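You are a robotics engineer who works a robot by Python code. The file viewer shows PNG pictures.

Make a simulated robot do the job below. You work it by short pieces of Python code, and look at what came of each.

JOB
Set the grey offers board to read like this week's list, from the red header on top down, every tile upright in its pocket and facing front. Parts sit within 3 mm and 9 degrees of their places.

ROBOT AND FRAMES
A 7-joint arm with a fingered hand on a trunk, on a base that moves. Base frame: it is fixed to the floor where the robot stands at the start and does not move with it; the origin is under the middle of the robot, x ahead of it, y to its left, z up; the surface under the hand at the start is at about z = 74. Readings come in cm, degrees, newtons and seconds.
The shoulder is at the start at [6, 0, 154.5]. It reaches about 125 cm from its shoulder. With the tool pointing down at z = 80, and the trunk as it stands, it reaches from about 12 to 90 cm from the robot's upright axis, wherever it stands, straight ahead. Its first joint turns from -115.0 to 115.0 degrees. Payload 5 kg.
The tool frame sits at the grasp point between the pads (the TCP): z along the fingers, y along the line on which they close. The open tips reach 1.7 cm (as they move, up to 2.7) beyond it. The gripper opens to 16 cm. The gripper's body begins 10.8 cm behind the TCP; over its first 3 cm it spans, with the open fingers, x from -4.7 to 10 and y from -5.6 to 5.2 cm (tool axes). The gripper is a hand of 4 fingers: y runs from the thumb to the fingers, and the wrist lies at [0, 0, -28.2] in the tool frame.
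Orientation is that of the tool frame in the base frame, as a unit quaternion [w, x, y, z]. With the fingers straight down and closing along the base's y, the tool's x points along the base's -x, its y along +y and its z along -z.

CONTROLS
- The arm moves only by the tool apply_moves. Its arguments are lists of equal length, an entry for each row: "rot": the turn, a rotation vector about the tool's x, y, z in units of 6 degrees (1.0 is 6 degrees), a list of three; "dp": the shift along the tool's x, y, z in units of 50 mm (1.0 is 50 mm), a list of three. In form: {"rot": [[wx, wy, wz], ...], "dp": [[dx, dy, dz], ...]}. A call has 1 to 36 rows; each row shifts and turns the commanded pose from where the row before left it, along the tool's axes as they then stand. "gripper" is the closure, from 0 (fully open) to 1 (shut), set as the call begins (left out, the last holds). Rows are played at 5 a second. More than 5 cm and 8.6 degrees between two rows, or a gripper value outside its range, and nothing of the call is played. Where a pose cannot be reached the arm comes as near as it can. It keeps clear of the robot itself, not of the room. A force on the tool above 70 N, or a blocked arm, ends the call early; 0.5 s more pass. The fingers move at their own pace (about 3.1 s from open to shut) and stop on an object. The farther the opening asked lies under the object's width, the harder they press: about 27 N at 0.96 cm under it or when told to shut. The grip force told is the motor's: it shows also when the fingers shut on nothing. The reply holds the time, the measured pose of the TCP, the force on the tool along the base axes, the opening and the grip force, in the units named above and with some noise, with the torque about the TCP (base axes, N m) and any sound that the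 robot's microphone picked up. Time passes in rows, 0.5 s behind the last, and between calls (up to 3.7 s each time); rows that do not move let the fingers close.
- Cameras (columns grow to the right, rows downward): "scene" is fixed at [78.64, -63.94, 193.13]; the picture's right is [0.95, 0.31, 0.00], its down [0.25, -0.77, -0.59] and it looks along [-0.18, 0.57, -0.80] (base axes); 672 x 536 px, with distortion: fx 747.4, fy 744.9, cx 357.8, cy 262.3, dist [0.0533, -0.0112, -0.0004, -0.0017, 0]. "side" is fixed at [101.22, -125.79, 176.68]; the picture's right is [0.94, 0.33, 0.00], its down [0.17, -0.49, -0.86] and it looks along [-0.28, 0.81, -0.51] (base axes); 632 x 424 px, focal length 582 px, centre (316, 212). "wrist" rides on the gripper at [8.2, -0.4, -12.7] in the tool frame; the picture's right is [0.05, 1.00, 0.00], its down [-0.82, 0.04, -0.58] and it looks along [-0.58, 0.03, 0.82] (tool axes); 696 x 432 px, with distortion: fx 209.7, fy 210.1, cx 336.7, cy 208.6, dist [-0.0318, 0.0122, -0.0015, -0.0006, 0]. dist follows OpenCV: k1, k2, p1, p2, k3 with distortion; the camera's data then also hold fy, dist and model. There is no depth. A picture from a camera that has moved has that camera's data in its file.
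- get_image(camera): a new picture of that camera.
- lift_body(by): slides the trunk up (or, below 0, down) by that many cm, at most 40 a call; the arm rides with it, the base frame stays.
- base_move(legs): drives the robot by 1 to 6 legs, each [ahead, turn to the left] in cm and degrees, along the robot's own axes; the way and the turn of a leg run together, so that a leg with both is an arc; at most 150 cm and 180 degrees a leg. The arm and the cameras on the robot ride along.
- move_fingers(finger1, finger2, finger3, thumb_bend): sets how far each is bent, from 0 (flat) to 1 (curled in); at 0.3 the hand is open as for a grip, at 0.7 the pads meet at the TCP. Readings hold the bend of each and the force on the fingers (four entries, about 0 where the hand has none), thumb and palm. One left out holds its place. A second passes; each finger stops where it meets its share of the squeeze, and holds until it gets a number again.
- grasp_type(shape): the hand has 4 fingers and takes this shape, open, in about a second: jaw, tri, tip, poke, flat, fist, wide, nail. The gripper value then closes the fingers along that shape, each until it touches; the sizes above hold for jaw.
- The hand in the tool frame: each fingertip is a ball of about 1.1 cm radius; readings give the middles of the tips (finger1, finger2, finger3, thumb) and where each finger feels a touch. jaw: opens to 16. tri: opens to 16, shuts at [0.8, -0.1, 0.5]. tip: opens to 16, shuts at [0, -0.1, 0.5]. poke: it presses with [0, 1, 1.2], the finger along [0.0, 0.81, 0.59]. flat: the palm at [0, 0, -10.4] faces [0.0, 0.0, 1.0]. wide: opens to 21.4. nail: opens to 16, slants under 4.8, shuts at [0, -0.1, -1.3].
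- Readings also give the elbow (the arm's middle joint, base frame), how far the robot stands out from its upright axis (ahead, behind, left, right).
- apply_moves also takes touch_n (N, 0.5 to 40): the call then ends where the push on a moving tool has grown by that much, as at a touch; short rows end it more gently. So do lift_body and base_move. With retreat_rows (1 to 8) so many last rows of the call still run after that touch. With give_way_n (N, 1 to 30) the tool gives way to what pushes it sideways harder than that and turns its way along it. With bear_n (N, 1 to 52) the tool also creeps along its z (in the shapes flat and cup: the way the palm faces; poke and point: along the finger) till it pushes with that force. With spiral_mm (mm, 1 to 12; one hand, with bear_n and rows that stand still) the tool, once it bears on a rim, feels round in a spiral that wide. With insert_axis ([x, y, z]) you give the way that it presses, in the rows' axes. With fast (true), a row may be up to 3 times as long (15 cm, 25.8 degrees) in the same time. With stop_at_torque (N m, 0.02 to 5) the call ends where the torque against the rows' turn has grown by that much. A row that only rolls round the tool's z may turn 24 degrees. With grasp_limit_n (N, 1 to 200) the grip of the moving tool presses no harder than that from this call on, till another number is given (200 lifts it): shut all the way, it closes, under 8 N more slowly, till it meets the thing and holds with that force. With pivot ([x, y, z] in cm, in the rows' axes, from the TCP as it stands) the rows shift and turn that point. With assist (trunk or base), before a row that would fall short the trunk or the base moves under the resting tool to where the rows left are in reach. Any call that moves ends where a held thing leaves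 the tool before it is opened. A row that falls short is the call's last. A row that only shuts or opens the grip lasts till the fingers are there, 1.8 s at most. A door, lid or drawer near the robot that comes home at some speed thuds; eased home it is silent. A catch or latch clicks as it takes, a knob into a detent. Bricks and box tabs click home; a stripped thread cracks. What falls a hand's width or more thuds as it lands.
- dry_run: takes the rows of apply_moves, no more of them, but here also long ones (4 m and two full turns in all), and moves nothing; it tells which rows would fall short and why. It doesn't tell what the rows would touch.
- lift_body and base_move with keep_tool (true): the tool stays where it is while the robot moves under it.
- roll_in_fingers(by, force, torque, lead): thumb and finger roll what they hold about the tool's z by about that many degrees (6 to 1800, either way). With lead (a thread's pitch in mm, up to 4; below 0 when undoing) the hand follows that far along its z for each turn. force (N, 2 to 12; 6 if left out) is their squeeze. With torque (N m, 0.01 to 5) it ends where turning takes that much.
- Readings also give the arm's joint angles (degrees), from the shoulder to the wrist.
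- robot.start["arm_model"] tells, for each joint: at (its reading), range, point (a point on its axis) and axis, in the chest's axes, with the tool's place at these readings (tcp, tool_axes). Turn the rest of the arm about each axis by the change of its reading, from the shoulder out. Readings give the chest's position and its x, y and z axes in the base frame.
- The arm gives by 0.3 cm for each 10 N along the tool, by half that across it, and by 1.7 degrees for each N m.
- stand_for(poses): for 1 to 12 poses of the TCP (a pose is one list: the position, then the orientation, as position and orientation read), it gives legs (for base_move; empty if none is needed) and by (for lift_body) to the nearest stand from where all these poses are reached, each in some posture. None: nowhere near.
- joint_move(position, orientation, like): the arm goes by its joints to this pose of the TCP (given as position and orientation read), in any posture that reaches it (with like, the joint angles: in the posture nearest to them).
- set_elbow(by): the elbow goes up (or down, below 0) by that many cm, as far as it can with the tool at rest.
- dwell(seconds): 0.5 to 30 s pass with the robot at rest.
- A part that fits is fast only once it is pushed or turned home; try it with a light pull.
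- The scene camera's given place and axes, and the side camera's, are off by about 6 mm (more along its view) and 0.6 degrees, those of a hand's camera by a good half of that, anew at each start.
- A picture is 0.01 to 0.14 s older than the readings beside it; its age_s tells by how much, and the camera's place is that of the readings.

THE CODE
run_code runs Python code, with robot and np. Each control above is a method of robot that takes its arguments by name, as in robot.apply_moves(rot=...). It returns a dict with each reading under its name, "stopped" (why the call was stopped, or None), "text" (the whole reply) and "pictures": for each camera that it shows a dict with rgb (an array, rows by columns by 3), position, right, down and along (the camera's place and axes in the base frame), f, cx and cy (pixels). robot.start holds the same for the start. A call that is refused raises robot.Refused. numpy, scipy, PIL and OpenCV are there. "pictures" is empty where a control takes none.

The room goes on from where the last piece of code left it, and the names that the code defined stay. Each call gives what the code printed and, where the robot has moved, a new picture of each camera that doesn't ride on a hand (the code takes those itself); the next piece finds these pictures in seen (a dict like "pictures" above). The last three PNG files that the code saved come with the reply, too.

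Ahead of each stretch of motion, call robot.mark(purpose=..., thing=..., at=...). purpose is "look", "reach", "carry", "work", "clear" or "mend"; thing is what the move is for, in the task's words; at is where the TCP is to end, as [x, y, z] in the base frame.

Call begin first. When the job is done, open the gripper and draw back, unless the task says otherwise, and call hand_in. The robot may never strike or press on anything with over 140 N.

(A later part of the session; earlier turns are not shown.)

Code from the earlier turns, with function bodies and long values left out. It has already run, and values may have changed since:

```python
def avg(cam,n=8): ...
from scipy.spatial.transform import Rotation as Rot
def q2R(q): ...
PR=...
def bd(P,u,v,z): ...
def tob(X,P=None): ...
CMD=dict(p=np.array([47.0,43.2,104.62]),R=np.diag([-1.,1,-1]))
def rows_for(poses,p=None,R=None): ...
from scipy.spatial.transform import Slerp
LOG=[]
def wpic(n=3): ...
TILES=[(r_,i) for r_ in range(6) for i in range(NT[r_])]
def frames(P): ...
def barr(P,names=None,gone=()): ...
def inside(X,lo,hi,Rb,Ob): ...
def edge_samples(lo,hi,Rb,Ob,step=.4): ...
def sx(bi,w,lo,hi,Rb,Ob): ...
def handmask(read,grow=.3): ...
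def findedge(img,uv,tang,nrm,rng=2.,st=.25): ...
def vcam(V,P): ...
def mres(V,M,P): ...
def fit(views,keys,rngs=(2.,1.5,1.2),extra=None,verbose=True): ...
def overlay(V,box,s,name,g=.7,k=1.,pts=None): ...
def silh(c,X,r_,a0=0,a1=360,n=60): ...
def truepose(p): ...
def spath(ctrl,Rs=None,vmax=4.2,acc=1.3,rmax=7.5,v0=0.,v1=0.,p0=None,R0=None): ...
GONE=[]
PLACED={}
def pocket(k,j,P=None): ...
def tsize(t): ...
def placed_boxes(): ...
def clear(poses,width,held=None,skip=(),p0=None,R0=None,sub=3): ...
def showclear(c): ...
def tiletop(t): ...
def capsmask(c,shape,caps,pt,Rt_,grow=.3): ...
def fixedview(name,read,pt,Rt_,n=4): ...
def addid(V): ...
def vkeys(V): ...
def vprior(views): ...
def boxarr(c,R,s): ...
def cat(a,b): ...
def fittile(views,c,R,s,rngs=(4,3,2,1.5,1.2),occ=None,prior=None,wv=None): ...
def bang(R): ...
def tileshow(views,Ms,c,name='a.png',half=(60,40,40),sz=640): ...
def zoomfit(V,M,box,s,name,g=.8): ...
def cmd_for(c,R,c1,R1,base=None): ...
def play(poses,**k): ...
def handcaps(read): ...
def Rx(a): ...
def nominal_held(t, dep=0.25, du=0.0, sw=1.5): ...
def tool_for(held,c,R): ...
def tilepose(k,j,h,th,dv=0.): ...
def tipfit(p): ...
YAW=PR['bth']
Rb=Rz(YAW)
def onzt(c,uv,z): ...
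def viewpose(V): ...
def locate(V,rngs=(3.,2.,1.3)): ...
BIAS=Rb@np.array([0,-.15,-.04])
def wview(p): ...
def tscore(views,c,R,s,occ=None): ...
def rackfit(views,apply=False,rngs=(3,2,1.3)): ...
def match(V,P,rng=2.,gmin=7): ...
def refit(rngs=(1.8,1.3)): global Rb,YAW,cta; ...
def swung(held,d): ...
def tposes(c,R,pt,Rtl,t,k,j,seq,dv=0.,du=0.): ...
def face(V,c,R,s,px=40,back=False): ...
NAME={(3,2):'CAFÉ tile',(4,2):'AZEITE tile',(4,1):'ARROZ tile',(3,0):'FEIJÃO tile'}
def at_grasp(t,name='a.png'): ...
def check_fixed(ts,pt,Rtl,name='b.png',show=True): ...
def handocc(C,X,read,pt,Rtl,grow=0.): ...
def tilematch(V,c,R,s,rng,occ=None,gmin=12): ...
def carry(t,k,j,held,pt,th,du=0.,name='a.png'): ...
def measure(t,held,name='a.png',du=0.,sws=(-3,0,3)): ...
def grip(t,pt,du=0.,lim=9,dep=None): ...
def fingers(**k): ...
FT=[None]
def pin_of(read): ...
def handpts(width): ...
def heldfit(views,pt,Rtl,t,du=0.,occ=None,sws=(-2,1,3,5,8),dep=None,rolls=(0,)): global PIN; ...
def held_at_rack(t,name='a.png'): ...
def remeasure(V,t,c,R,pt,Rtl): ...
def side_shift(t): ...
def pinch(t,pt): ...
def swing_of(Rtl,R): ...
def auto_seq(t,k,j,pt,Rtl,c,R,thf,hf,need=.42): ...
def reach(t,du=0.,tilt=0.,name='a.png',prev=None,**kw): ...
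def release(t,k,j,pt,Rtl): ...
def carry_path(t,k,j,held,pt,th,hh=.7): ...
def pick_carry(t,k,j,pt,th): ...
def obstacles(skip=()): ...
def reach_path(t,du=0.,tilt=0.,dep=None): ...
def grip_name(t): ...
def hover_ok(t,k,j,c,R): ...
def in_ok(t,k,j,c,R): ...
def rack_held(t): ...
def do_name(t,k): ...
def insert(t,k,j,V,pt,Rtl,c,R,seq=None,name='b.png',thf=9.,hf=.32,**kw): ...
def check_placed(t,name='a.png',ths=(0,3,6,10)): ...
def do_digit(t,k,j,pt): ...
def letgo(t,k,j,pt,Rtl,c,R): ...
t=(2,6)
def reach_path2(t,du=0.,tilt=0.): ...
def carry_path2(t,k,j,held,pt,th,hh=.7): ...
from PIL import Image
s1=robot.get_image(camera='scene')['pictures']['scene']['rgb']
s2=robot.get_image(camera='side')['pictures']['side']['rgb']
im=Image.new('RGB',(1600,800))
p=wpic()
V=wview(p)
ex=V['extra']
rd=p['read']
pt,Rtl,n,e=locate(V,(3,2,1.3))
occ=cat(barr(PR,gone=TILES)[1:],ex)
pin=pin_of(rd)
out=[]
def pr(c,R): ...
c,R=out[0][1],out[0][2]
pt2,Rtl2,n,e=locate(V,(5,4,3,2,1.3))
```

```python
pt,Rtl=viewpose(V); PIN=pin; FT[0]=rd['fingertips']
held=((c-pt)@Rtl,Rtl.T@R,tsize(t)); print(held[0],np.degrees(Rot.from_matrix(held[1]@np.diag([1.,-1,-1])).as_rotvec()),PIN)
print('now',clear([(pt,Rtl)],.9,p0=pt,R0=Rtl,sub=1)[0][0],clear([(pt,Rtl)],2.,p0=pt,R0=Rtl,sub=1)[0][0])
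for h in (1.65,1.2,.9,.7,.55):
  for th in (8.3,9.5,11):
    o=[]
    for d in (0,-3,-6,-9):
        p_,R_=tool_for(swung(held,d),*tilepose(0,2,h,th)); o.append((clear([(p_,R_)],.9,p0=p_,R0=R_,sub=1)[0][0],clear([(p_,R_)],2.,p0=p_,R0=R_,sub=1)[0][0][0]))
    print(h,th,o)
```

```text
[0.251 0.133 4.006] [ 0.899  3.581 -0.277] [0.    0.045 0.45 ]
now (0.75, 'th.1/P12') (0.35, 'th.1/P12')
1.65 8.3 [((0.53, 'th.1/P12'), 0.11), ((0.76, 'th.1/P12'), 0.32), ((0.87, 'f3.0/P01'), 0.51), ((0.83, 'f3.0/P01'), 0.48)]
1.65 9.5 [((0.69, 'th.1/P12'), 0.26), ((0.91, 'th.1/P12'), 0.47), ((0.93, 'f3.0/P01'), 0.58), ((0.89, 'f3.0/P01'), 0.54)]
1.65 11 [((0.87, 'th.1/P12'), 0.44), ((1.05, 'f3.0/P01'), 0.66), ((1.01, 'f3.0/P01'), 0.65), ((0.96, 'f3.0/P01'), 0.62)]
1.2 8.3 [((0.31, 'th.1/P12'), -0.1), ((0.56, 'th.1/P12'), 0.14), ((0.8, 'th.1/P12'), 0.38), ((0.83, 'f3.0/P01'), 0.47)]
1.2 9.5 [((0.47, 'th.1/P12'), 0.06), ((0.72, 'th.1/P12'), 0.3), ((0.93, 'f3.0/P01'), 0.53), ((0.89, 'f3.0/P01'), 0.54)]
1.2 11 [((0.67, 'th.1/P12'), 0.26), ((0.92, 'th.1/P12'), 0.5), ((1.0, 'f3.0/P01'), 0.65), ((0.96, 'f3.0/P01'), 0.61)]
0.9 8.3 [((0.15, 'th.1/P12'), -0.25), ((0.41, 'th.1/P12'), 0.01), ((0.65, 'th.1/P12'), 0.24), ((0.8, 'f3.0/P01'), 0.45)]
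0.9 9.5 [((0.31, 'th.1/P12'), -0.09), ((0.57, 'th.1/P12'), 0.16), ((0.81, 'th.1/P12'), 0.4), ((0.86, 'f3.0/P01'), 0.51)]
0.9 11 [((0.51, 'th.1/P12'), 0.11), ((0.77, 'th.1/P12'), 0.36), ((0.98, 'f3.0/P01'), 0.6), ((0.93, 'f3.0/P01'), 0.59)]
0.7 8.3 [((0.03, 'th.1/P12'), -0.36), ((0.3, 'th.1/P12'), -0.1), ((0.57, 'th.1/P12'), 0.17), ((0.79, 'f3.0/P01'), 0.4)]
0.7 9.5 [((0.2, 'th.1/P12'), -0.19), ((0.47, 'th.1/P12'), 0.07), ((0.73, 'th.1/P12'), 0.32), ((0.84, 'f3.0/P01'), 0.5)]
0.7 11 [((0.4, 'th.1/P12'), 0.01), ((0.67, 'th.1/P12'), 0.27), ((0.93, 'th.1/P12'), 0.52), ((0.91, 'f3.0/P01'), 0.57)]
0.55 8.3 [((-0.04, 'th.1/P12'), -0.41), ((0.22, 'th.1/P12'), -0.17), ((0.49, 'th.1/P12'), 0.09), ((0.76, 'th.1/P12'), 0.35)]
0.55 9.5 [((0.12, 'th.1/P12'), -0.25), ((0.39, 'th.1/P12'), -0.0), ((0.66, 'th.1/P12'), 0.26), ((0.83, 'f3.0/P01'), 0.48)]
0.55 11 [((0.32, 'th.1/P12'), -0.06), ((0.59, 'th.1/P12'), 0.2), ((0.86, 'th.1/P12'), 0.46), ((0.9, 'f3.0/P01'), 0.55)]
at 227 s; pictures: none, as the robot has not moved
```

```python
for r_,cm in LOG[-12:]:
    print(r_.get('time'),tob(cm['p']).round(2),'reading-cmd',(Rb.T@(np.array(r_['position'])-cm['p'])).round(2),np.degrees(Rot.from_matrix(Rb.T@q2R(r_['orientation'])@cm['R'].T@Rb).as_rotvec()).round(2))
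print(BIAS, YAW)
```

```text
203.6 [ 6.13  1.88 81.74] reading-cmd [ 0.37  0.05 -0.02] [-0.28  0.12  0.01]
205.1 [ 5.99  1.86 80.3 ] reading-cmd [ 0.19 -0.03  0.15] [ 0.05 -0.04 -0.09]
206.4 [ 5.99  1.86 80.3 ] reading-cmd [ 0.18 -0.02  0.14] [ 0.02  0.07 -0.08]
209.5 [-10.96  11.14  79.44] reading-cmd [ 0.32 -0.14  0.18] [-0.14  0.09 -0.1 ]
210.8 [-10.96  11.14  79.44] reading-cmd [ 0.34 -0.14  0.16] [-0.02  0.11 -0.1 ]
214.3 [21.14  1.89 81.84] reading-cmd [ 0.21 -0.03  0.13] [-0.28 -0.02  0.05]
215.8 [21.13  2.12 80.29] reading-cmd [ 0.16 -0.07  0.09] [-0.09  0.01 -0.07]
216.9 [21.13  2.12 80.29] reading-cmd [ 0.16 -0.06  0.08] [ 0.05 -0.08 -0.08]
220.7 [-5.62 17.67 79.44] reading-cmd [0.06 0.04 0.03] [ 0.02 -0.11 -0.1 ]
221.9 [-5.62 17.67 79.44] reading-cmd [0.04 0.05 0.06] [ 0.05 -0.22 -0.1 ]
225.9 [25.68  1.82 81.87] reading-cmd [-0.15  0.18  0.19] [-0.08  0.02  0.06]
227.3 [25.92  1.88 80.34] reading-cmd [ 0.05 -0.07  0.15] [-0.15  0.11  0.02]
[-0.064 -0.136 -0.04 ] -25.08235388381331
at 227 s; pictures: none, as the robot has not moved
```

```python
ps,tr=tposes(c,R,pt,Rtl,t,0,2,[(1.65,11.3,0)],dv=0.02,du=-.06)
pe,Re=ps[0]; p0=CMD['p']; R0=CMD['R']; sl=Slerp([0,1],Rot.from_matrix([R0,Re]))
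path=[(p0+[0,0,.35],R0),(p0+(pe-p0)*.55+[0,0,.28],sl(.5).as_matrix()),(pe,Re),(pe,Re)]
Ep=pt-CMD['p']; tp=[(a+Ep,Rtl@R0.T@b) for a,b in path]
print(clear(tp,.9,held,p0=pt,R0=Rtl,sub=1)); print([ (tob(a+b@held[0])-pocket(0,2)).round(2) for a,b in tp])
robot.mark(purpose='mend',thing=NAME[t],at=(tr[0][0]).tolist())
r=play(path); print(r['finger forces'],(Rb.T@(np.array(r['position'])-CMD['p'])).round(2))
def measure2(t,held,name='a.png'):
    global PIN
    p=wpic(); V=wview(p); V['only']='b'; rd=p['read']; pt,Rtl=viewpose(V); ex=V['extra']
    V['extra']=cat(ex,boxarr(pt+Rtl@held[0],Rtl@held[1],held[2]+[.3,.5,0])); pt,Rtl,n,e=locate(V,(3,2,1.3))
    pin=pin_of(rd); PIN=pin; FT[0]=rd['fingertips']; occ=cat(barr(PR,gone=TILES)[1:],ex); out=[]
    pr=lambda c,R:[(pin-(c-pt)@Rtl)@(Rtl.T@R)[:,1]/.1]
    for d in (-2.5,0,2.5):
      for dz in (0,.3,-.3):
        h=swung(held,d); c1,R1,sdv,Ms=fittile([V],pt+Rtl@h[0]+[0,0,dz],Rtl@h[1],tsize(t),rngs=(4,3,2,1.2),occ=occ,prior=pr)
        out.append((tscore([V],c1,R1,tsize(t),occ),c1,R1,sdv,Ms))
    out.sort(key=lambda a:-a[0]); print('  loc',n,e,'err',Rb.T@(pt-CMD['p']))
    for a in out[:3]: print('  ',int(a[0]),tob(a[1]),bang(a[2]),a[3][:3],'tool',(a[1]-pt)@Rtl)
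    _,c,R,sdv,Ms=out[0]; V['extra']=cat(ex,boxarr(c,R,held[2])); zoomfit(V,Ms[0],(260,70,430,240),5,name,.7)
    return V,pt,Rtl,c,R
V,pt,Rtl,c,R=measure2(t,held); print('off',tob(c)-pocket(0,2))
```

```text
[[(0.9, 'th.1/P12'), (-0.02, 'tile/fr0')], [(0.95, 'th.1/P12'), (0.28, 'tile/fr0')], [(0.89, 'th.1/P12'), (0.3, 'tile/dv03')], [(0.89, 'th.1/P12'), (0.3, 'tile/dv03')]]
[array([ 0.31, -0.19,  1.45]), array([ 0.12, -0.08,  1.68]), array([-0.06,  0.02,  1.65]), array([-0.06,  0.02,  1.65])]
t=228.3 stop=None p=[72.63, -16.57, 81.14] F=[0.5, -0.1, -0.3] T=[0.02, 0.01, -0.01] w=3.47 gf=2.2
[0.0, 2.4, 0.1, 0.1, 2.3, 0.1] [0.25 0.03 0.25]
  loc 550 0.29 err [ 0.18  -0.199  0.212]
   6895 [26.066  2.425 77.184] [11.194  0.097 -0.218] [0.032 0.031 0.063] tool [0.246 0.146 3.951]
   6894 [26.064  2.425 77.18 ] [11.192  0.088 -0.219] [0.032 0.031 0.063] tool [0.244 0.146 3.955]
   6892 [26.062  2.426 77.176] [11.189  0.079 -0.219] [0.032 0.031 0.063] tool [0.243 0.146 3.959]
off [0.069 0.054 1.768]
at 228 s; pictures: scene, side, a.png
```

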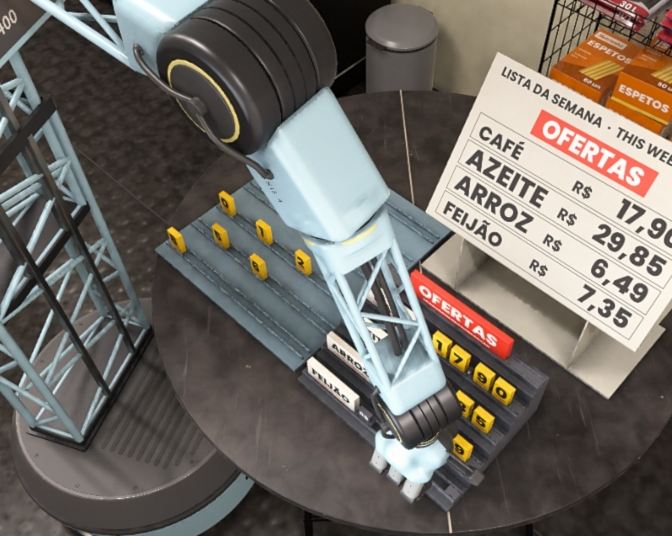

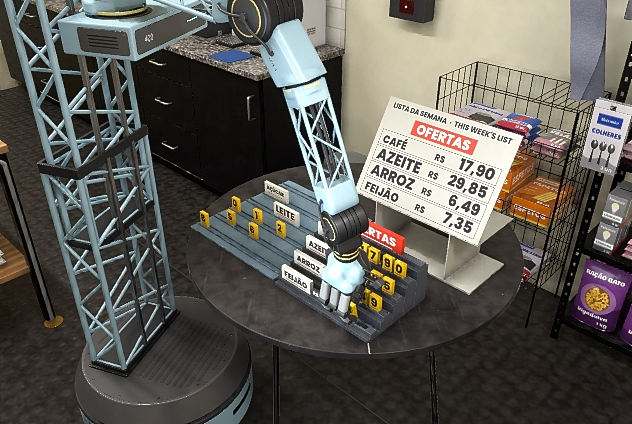

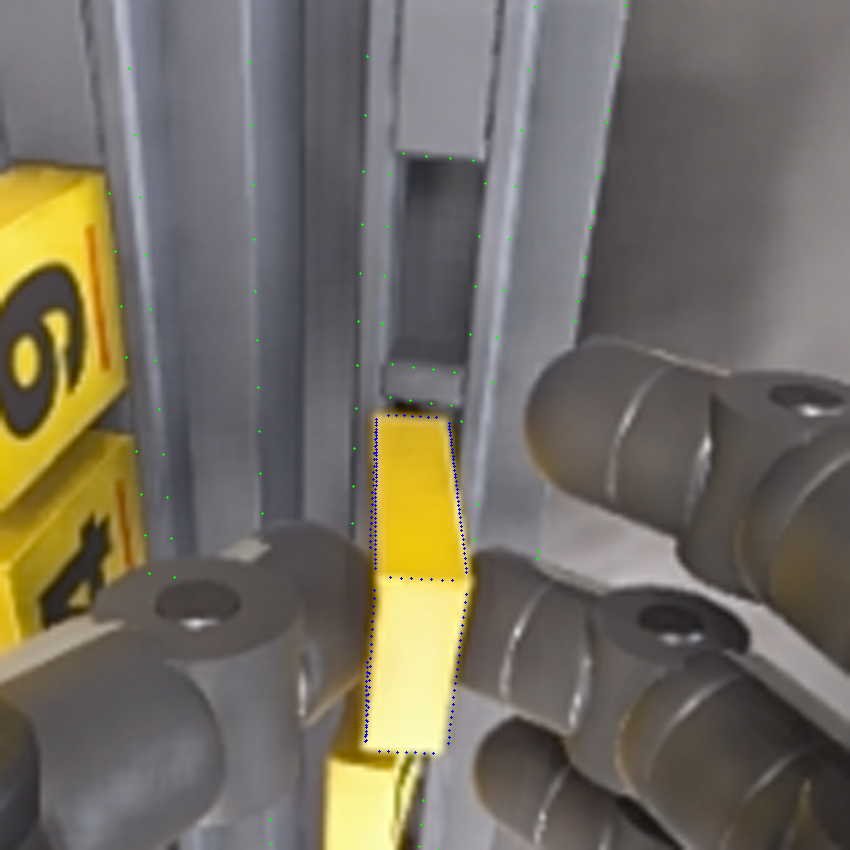

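```python
ps,tr=tposes(c,R,pt,Rtl,t,0,2,[(1.55,11.2,0),(1.3,11.2,0),(1.05,11.,0),(.8,10.6,0)],dv=0.045,du=.01)
print([a[0] for a in clear(tr,.9,p0=pt,R0=Rtl,sub=1)])
robot.mark(purpose='carry',thing=NAME[t],at=tr[-1][0].tolist())
r=play(ps,touch_n=3.); print(r['finger forces'],(Rb.T@(np.array(r['position'])-CMD['p'])).round(2))
held=((c-pt)@Rtl,Rtl.T@R,tsize(t))
V,pt,Rtl,c,R=measure2(t,held); print('off',tob(c)-pocket(0,2))
print(clear([(pt,Rtl)],.9,p0=pt,R0=Rtl,sub=1)[0][0],clear([(pt,Rtl)],2.,p0=pt,R0=Rtl,sub=1)[0][0])
```

```text
[(0.94, 'th.1/P12'), (0.82, 'th.1/P12'), (0.67, 'th.1/P12'), (0.47, 'th.1/P12')]
t=229.5 stop=None p=[72.46, -16.36, 80.07] F=[0.3, 0.6, -0.4] T=[0.01, 0.02, 0.01] w=3.47 gf=2.2
[0.0, 2.6, 0.1, 0.0, 2.3, 0.0] [0.08 0.08 0.14]
  loc 504 0.3 err [ 0.162 -0.24   0.186]
   6870 [25.936  2.389 76.216] [10.044  1.28   0.05 ] [0.128 0.076 0.111] tool [0.201 0.161 3.923]
   6865 [25.924  2.391 76.205] [10.053  1.325  0.029] [0.128 0.076 0.111] tool [0.19  0.161 3.935]
   6863 [25.93   2.388 76.213] [10.029  1.314  0.055] [0.128 0.077 0.111] tool [0.196 0.162 3.927]
off [-0.062  0.017  0.8  ]
(0.49, 'th.1/P12') (-0.03, 'th.1/P12')
at 229 s; pictures: scene, side, a.png
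```

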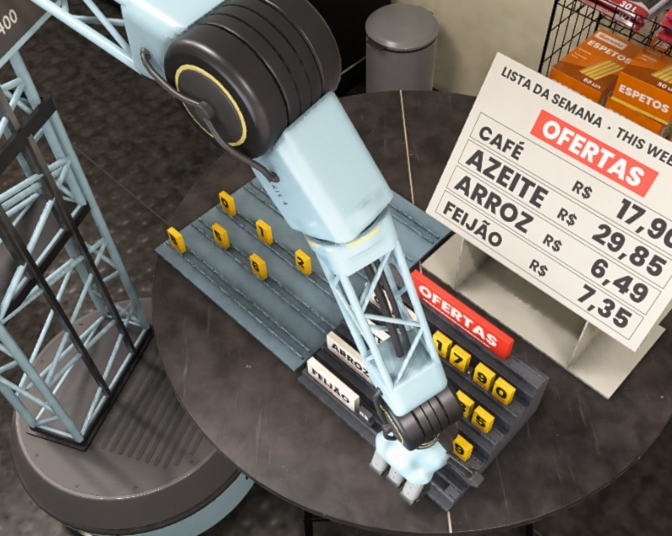

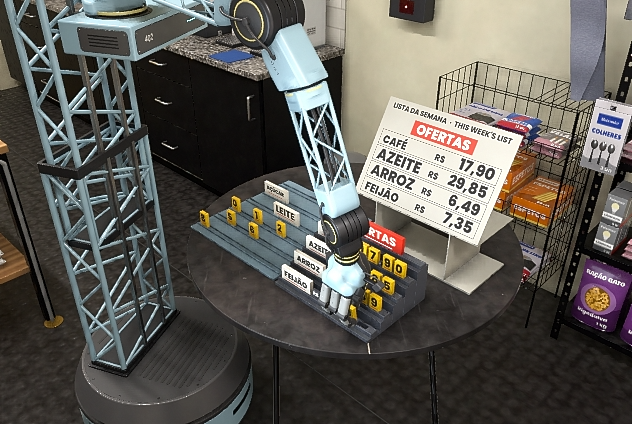

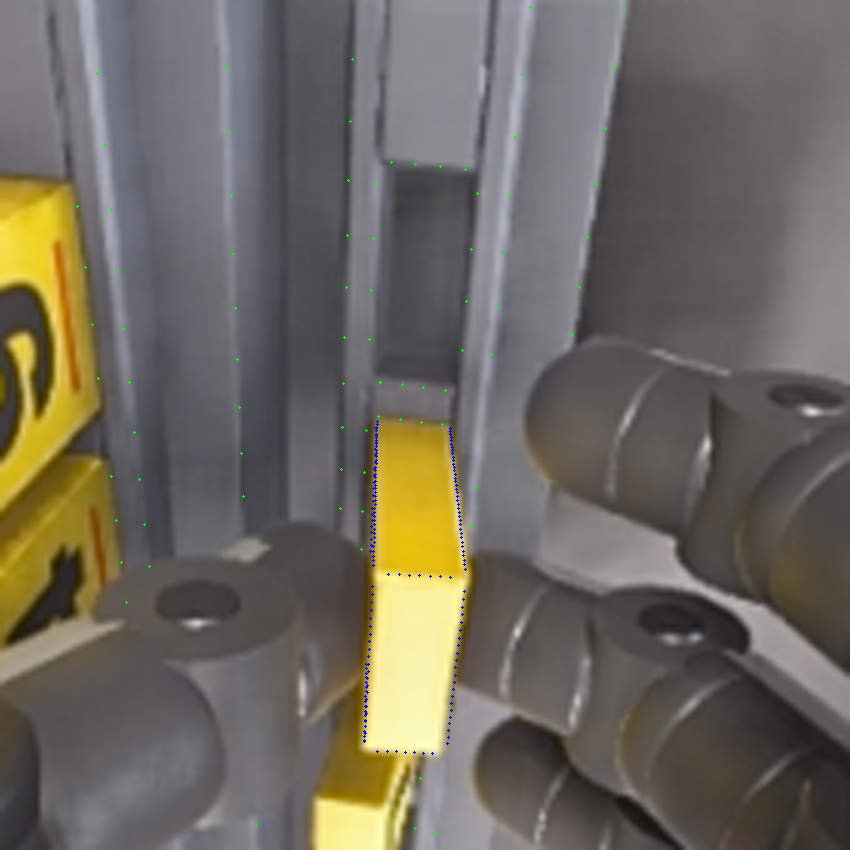

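```python
print(LOG[-1][0]['bend'],LOG[-1][0]['fingertips'])
robot.mark(purpose='clear',thing=NAME[t],at=(CMD['p']+[0,0,3]).tolist())
r=fingers(finger2=.69,thumb_bend=.658); PLACED[t]=(0,2)
o,a=check_placed(t,'c.png')
```

```text
[0.63, 0.7, 0.63, 0.69] [[2.99, 2.48, 0.62], [0.0, 1.33, 0.36], [-3.03, 2.34, 0.63], [0.02, -1.4, 0.44]]
t=230.7 stop=None p=[72.47, -16.4, 80.07] F=[0.4, 0.6, 1.2] T=[-0.02, 0.0, 0.0] w=4.08 gf=0.2 
   [0.63, 0.7, 0.63, 0.65] [0.0, 0.4, 0.0, 0.0, 0.4, 0.0] [[2.99, 2.48, 0.62], [-0.01, 1.27, 0.37], [-3.03, 2.34, 0.63], [0.0, -2.16, 0.42]]
  let go digit tile 3 off [0.019 0.083 0.084] ang [ 3.155  0.236 -1.191] [(5703, 3.2), (5705, 3.2), (5708, 3.2), (1714, 8.0)]
at 231 s; pictures: scene, side, c.png
```

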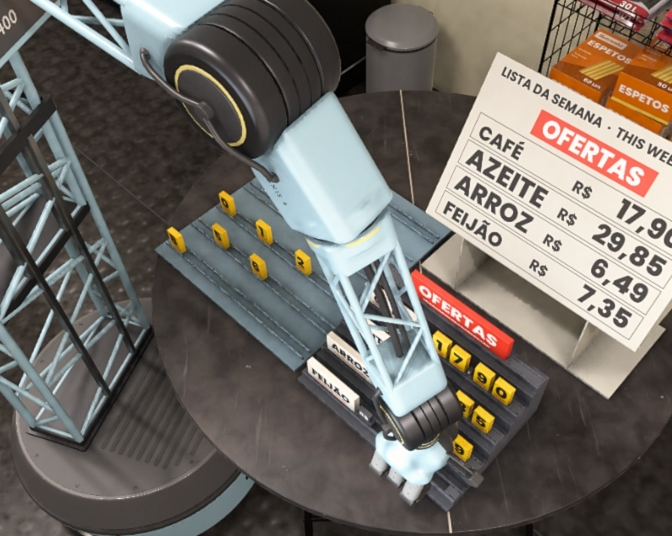

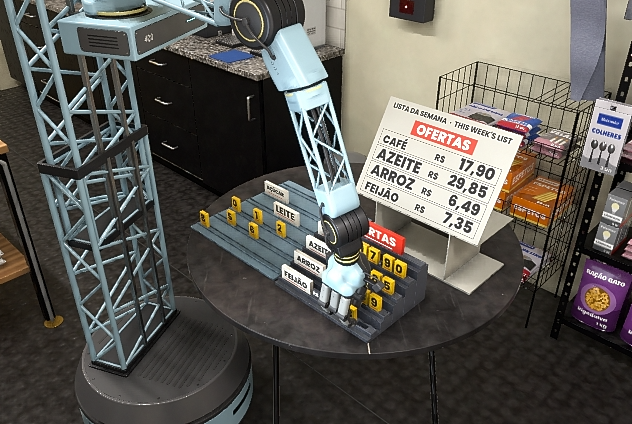

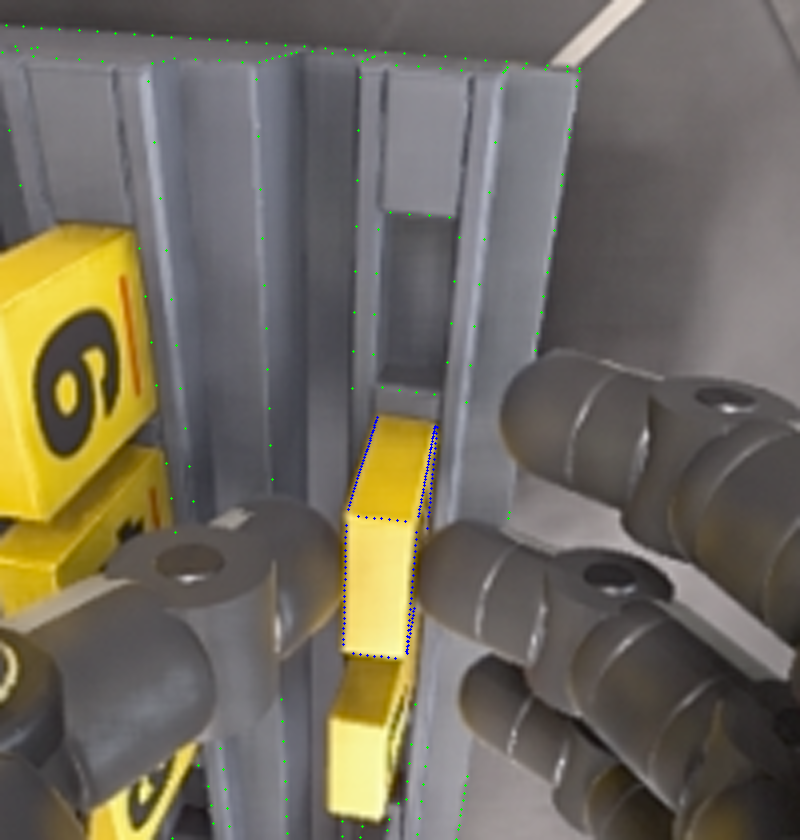

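```python
r=fingers(finger2=.635); assert max(r['finger forces'])<.5
o,a=check_placed(t,'c.png'); assert a[0]<7.3 and o[2]<.33
tprev=t; t=(1,1); print(NAME[t])
du,pt,Rtl=reach(t,prev=[tprev,(1,5)]+[a for a in PLACED if PLACED[a]==(1,2)])
```

```text
t=231.7 stop=None p=[72.46, -16.41, 80.07] F=[0.2, -0.3, 0.2] T=[0.01, 0.02, -0.02] w=4.1 gf=0.1 
   [0.63, 0.66, 0.63, 0.65] [0.1, 0.1, 0.0, 0.0, 0.0, 0.0] [[2.99, 2.48, 0.62], [0.08, 2.1, 0.31], [-3.03, 2.34, 0.63], [0.0, -2.16, 0.42]]
  let go digit tile 3 off [0.009 0.074 0.082] ang [ 3.574  0.245 -0.619] [(6021, 3.6), (5963, 3.6), (6117, 3.6), (1506, 12.3)]
digit tile 5
  reach 20 [-0.28  0.32  1.04  1.84  2.51  2.56  2.37  2.16  2.05  4.16  6.5   7.08  4.59  4.06  4.33  4.91  3.5   1.93  1.08  0.91]
t=236.1 stop=None p=[23.24, 16.72, 79.49] F=[0.3, -0.3, 0.1] T=[-0.02, 0.0, 0.01] w=4.1 gf=0.0
  joints [4.8, 105.2, 23.7, 124.4, 28.3, -54.6, 86.3] [[2.99, 2.48, 0.62], [0.02, 2.51, 0.63], [-3.03, 2.34, 0.63], [0.0, -2.16, 0.42]]
grasp off [ 0.108  0.148 -0.339] err [0.238 0.028 0.101] rot [-0.005 -0.033  0.111] 317 0.27
  placed digit tile 3 off [0.03 0.05 0.12] ang [-0.1  0.3  0.6]
  placed digit tile 7 off [0.02 0.06 0.08] ang [-0.1  0.2  0.6]
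  placed digit tile 4 off [0.04 0.04 0.09] ang [-0.5  0.   0.4]
at 236 s; pictures: scene, side, c.png, a.png, b.png
```

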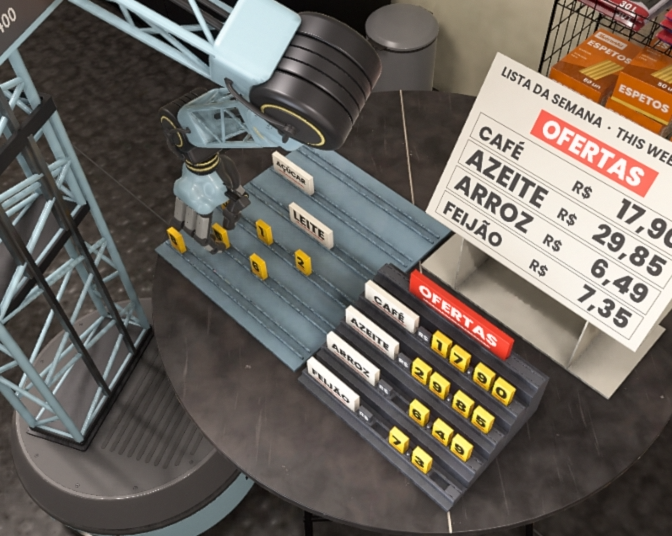

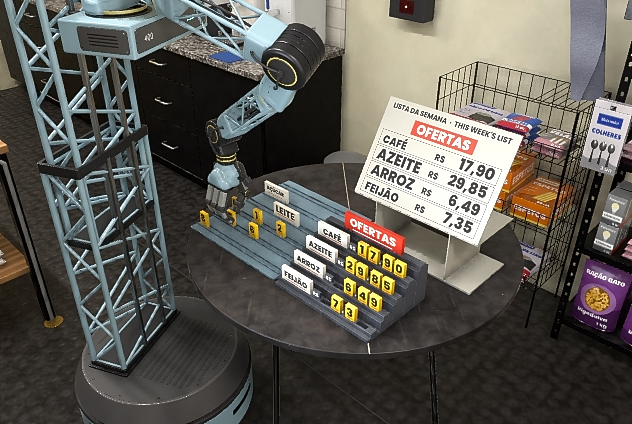

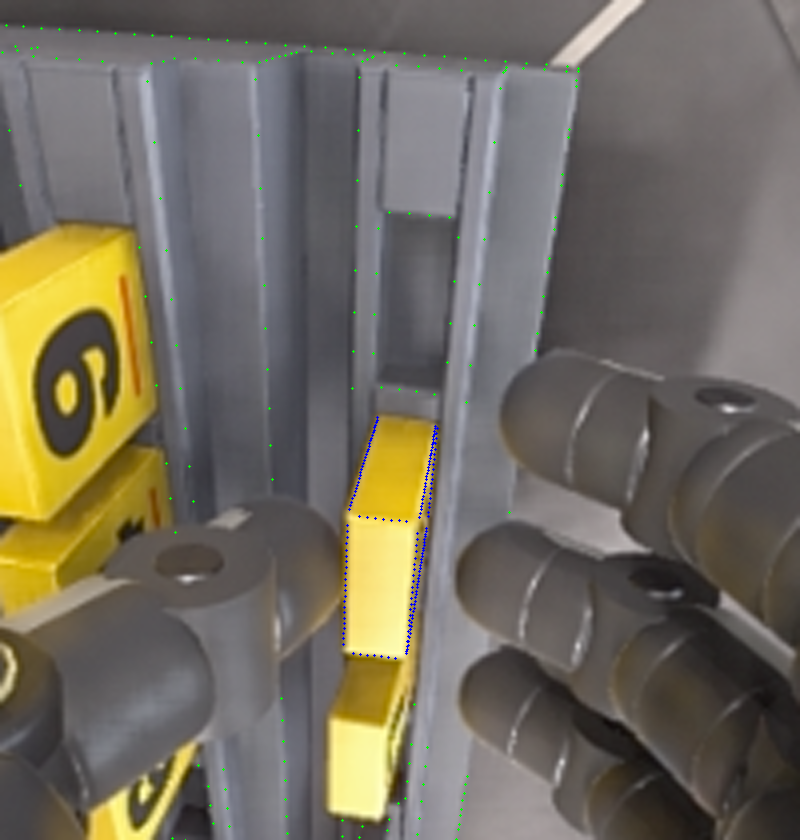

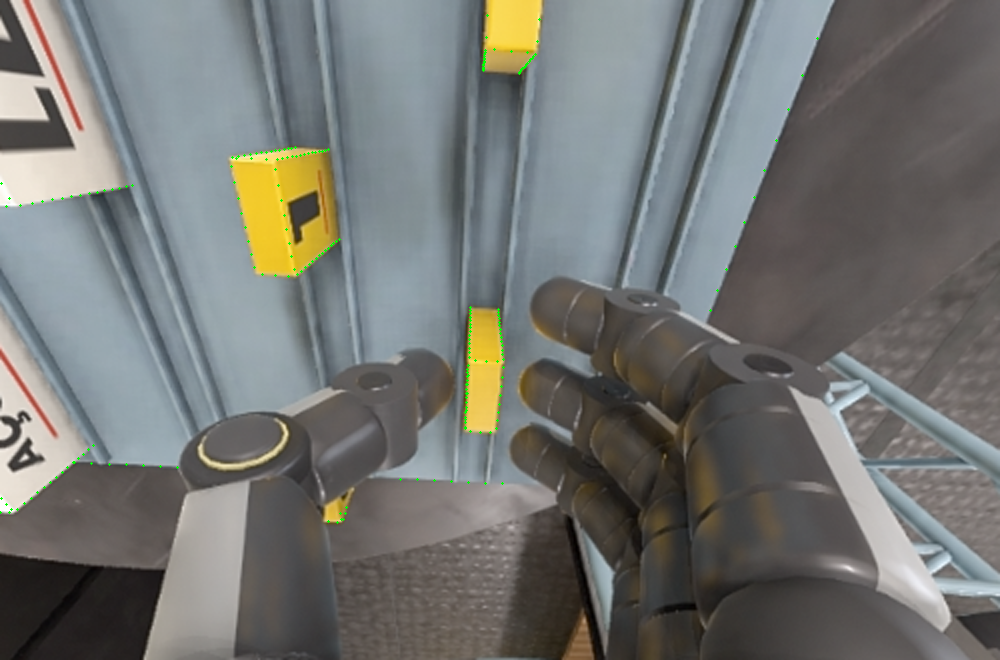

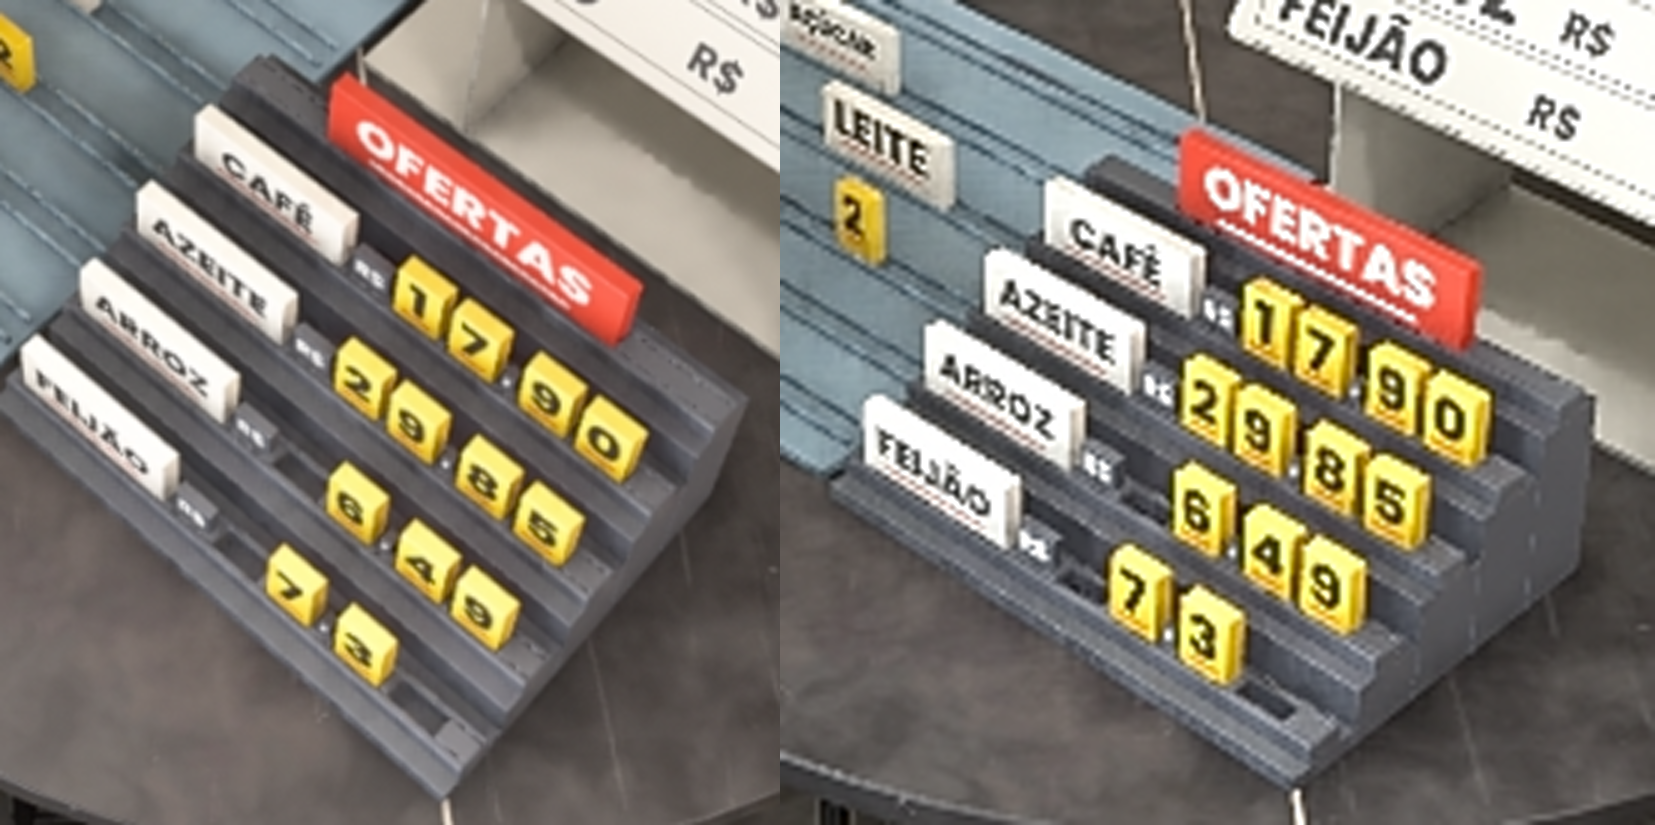

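```python
r=fingers(finger2=.75,thumb_bend=.688); GONE.append(t); assert r['finger forces'][4]>1.8
held,pt=rack_held(t)
path,ph,cl=carry_path(t,0,3,held,pt,9.5); print(len(path),cl)
print(np.array([tob(a) for a,b in path]).round(1))
```

```text
t=237.4 stop=None p=[23.22, 16.71, 79.51] F=[-0.3, -0.4, -1.5] T=[0.04, 0.0, 0.0] w=3.7 gf=2.7 
   [0.63, 0.69, 0.63, 0.68] [0.0, 2.9, 0.0, 0.0, 2.9, 0.1] [[2.99, 2.48, 0.62], [-0.08, 1.5, 0.28], [-3.03, 2.34, 0.63], [0.05, -1.71, 0.43]]
  held [-0.137  0.207  4.66 ] sw [-2.1   -0.785 -0.223] [0.034 0.033 0.066] [(5452, -2.0), (5452, -2.1), (5451, -2.0), (4130, 5.5), (4122, 5.4)]
24 [[(1.02, 'f3.1/T00'), (0.38, 'tile/plate')], [(1.78, 'f3.1/T00'), (1.58, 'tile/plate')], [(3.56, 'f3.0/T00'), (3.79, 'tile/plate')], [(5.45, 'f3.0/T00'), (5.76, 'tile/T22')], [(6.11, 'f1.0/T13'), (4.01, 'tile/T13')], [(5.75, 'th.0/T13'), (2.79, 'tile/T13')], [(5.75, 'th.0/T13'), (3.01, 'tile/T13')], [(6.37, 'th.0/T13'), (3.76, 'tile/T13')], [(8.88, 'th.0/T13'), (6.74, 'tile/T13')], [(6.7, 'f1.0/P1n'), (6.88, 'tile/fr1')], [(4.54, 'th.0/P1n'), (3.38, 'tile/P0n')], [(3.62, 'th.0/P1n'), (2.16, 'tile/P0n')], [(3.98, 'th.0/P1n'), (2.18, 'tile/P0n')], [(4.8, 'th.0/P1n'), (2.32, 'tile/P0n')], [(5.49, 'th.0/P0n'), (2.7, 'tile/P0n')], [(6.09, 'th.0/P01'), (3.73, 'tile/P01')], [(6.22, 'th.0/P01'), (4.06, 'tile/P01')], [(6.72, 'th.0/P02'), (4.63, 'tile/P02')], [(6.75, 'th.0/P02'), (4.6, 'tile/P02')], [(5.63, 'th.0/P02'), (3.28, 'tile/P02')], [(3.74, 'th.0/P02'), (1.11, 'tile/P02')], [(2.45, 'th.0/P02'), (0.73, 'tile/P02')], [(1.54, 'f3.0/P02'), (0.78, 'tile/P02')], [(1.21, 'f3.0/P02'), (0.61, 'tile/dv04')]]
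[[-33.   11.1  80. ]
 [-32.9  11.1  81.8]
 [-32.   10.9  84.5]
 [-30.4  10.5  86.2]
 [-28.1  10.   86.9]
 [-24.5   9.1  87.1]
 [-20.3   8.   87.2]
 [-16.    6.8  87.3]
 [-11.7   5.7  87.3]
 [ -7.5   4.5  87.3]
 [ -3.2   3.3  87.2]
 [  1.1   2.1  87.2]
 [  5.4   1.   87.2]
 [  9.6  -0.1  87.2]
 [ 13.9  -1.2  87.2]
 [ 18.2  -2.1  87.4]
 [ 22.   -2.8  87.6]
 [ 24.9  -3.1  88. ]
 [ 27.   -2.8  87.9]
 [ 28.5  -1.9  86.9]
 [ 29.4  -0.3  85. ]
 [ 29.7   0.9  83.3]
 [ 29.7   1.6  82.2]
 [ 29.7   1.9  81.9]]
at 237 s; pictures: scene, side
```

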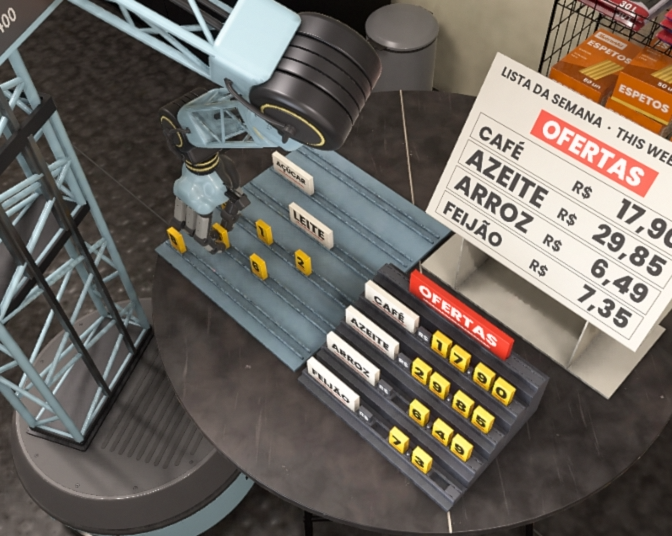

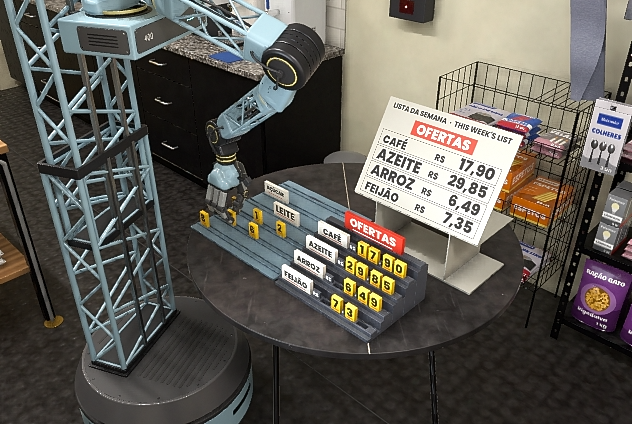

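```python
path2=path+[path[-1]]
d=robot.dry_run(**rows_for(path2))['text']; assert d.startswith('every row'),d
robot.mark(purpose='carry',thing=NAME[t],at=(ph-[0,0,1.5]).tolist())
r=play(path2); print('  joints',r['joint angles'],r['finger forces'],'reading-cmd',(Rb.T@(np.array(r['position'])-CMD['p'])).round(2)); assert r['stopped'] is None
V,pt,Rtl,c,R=measure(t,held,'a.png',0.); print('   off',tob(c)-pocket(0,3))
```

```text
t=242.7 stop=None p=[75.75, -18.42, 81.94] F=[-0.3, 1.4, -1.2] T=[0.0, 0.0, 0.01] w=3.56 gf=3.5
  joints [18.7, 89.5, 0.7, 68.1, 21.7, 22.7, 77.5] [0.1, 3.8, 0.0, 0.0, 3.6, 0.0] reading-cmd [ 0.01 -0.16  0.04]
  loc 549 0.26 err [ 0.125 -0.42   0.039] | tile [29.74   2.08  77.268] [9.51  0.234 0.407] sd [0.028 0.027 0.066]
   tool [-0.137  0.116  4.706] sw [ 0.645 -0.518 -1.681] [(6824, 9.5), (6820, 9.5), (6816, 9.5)]
   off [-0.061 -0.291  1.853]
at 243 s; pictures: scene, side, a.png
```

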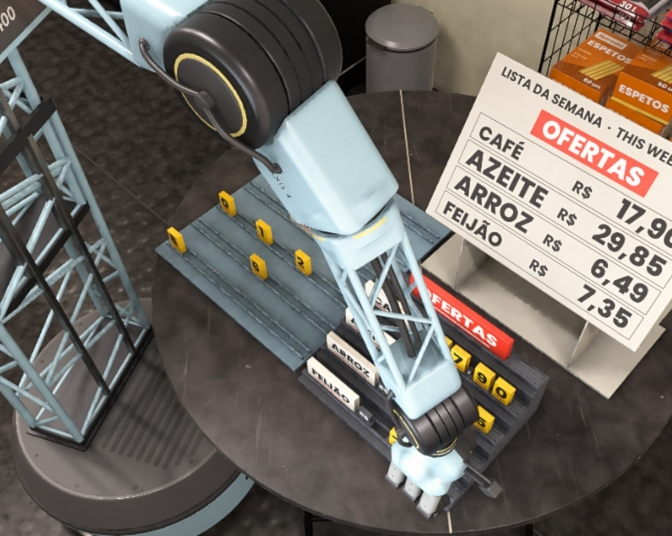

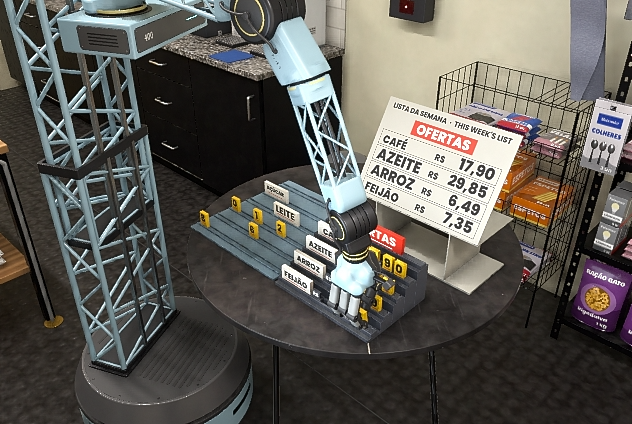

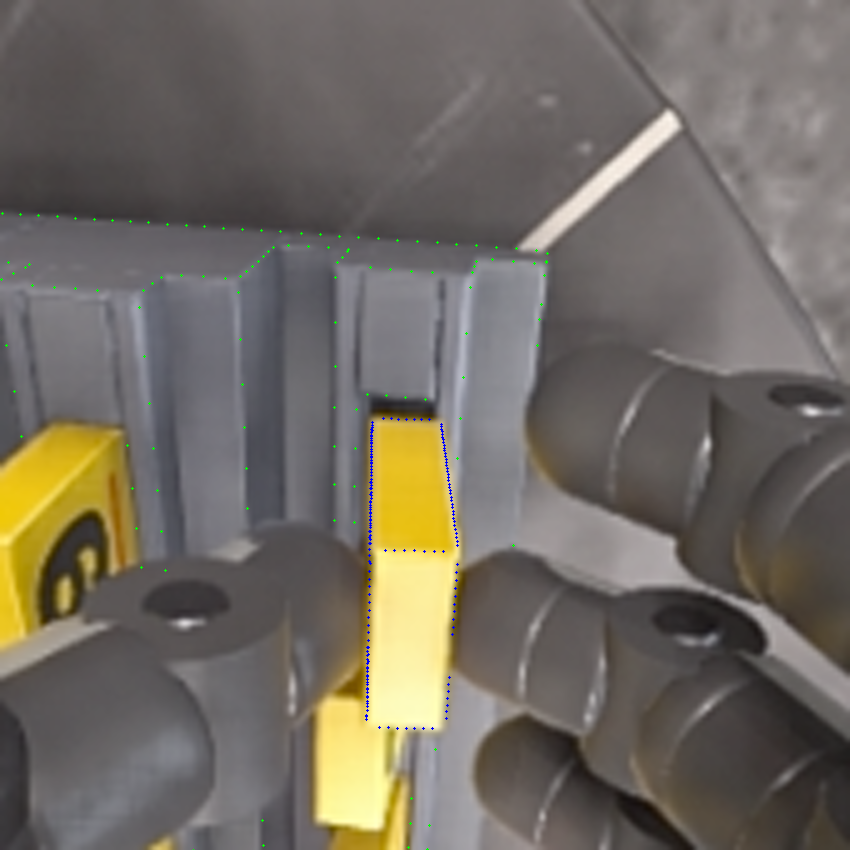

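```python
ps,tr=tposes(c,R,pt,Rtl,t,0,3,[(1.7,8.9,0),(1.5,8.4,0)],dv=-0.03,du=-.03)
print([a[0] for a in clear(tr,.9,p0=pt,R0=Rtl,sub=1)])
r=play(ps,touch_n=3.); print(r['finger forces'],(Rb.T@(np.array(r['position'])-CMD['p'])).round(2))
held=((c-pt)@Rtl,Rtl.T@R,tsize(t))
V,pt,Rtl,c,R=measure(t,held,'a.png',0.); o=tob(c)-pocket(0,3); print('   off',o)
assert abs(o[0])<.2 and abs(o[1])<.2 and o[2]>1.3
seq=auto_seq(t,0,3,pt,Rtl,c,R,8.3,.4,need=.5); seq=[s for s in seq if s[0]<o[2]-.12]
if max(abs(o[0]),abs(o[1]-.02))>.07: seq=[(max(o[2]-.1,1.4),seq[0][1],0)]+[s for s in seq if s[0]<1.3]
V,pt,Rtl,c,R=insert(t,0,3,V,pt,Rtl,c,R,seq=seq)
```

```text
[(1.04, 'f3.0/P02'), (0.99, 'f3.0/P02')]
t=243.5 stop=None p=[75.97, -18.06, 81.77] F=[0.1, 0.8, -0.3] T=[0.0, 0.02, 0.02] w=3.56 gf=3.9
[0.0, 3.8, 0.0, 0.0, 3.7, 0.0] [ 0.05 -0.09  0.21]
  loc 547 0.27 err [ 0.129 -0.362  0.13 ] | tile [29.735  2.451 76.942] [ 8.859  0.155 -0.808] sd [0.029 0.028 0.07 ]
   tool [-0.16   0.115  4.776] sw [ 0.614 -0.416 -1.362] [(6719, 8.9), (6715, 8.8), (6711, 8.8)]
   off [-0.066  0.08   1.526]
  seq [[1.2, 8.9, 0.0], [0.8, 8.9, 0.0], [0.4, 8.3, -1.0]]
  clear [0.89, 0.71, 0.48] (0.04, 'th.1/P13')
t=244.6 stop=None p=[76.12, -18.2, 80.5] F=[-0.7, 0.3, -0.8] T=[-0.03, 0.02, 0.01] w=3.56 gf=4.2
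   [0.0, 3.9, 0.0, 0.0, 3.8, 0.0]
  loc 462 0.29 err [ 0.236 -0.37   0.136] | tile [29.753  2.463 75.89 ] [8.628 2.235 0.068] sd [0.099 0.057 0.081]
   tool [-0.311  0.153  4.71 ] sw [ 0.07  -2.664 -0.966] [(6507, 8.6), (5599, 8.5), (5459, 8.5)]
   off [-0.048  0.091  0.474]
at 245 s; pictures: scene, side, a.png, b.png
```

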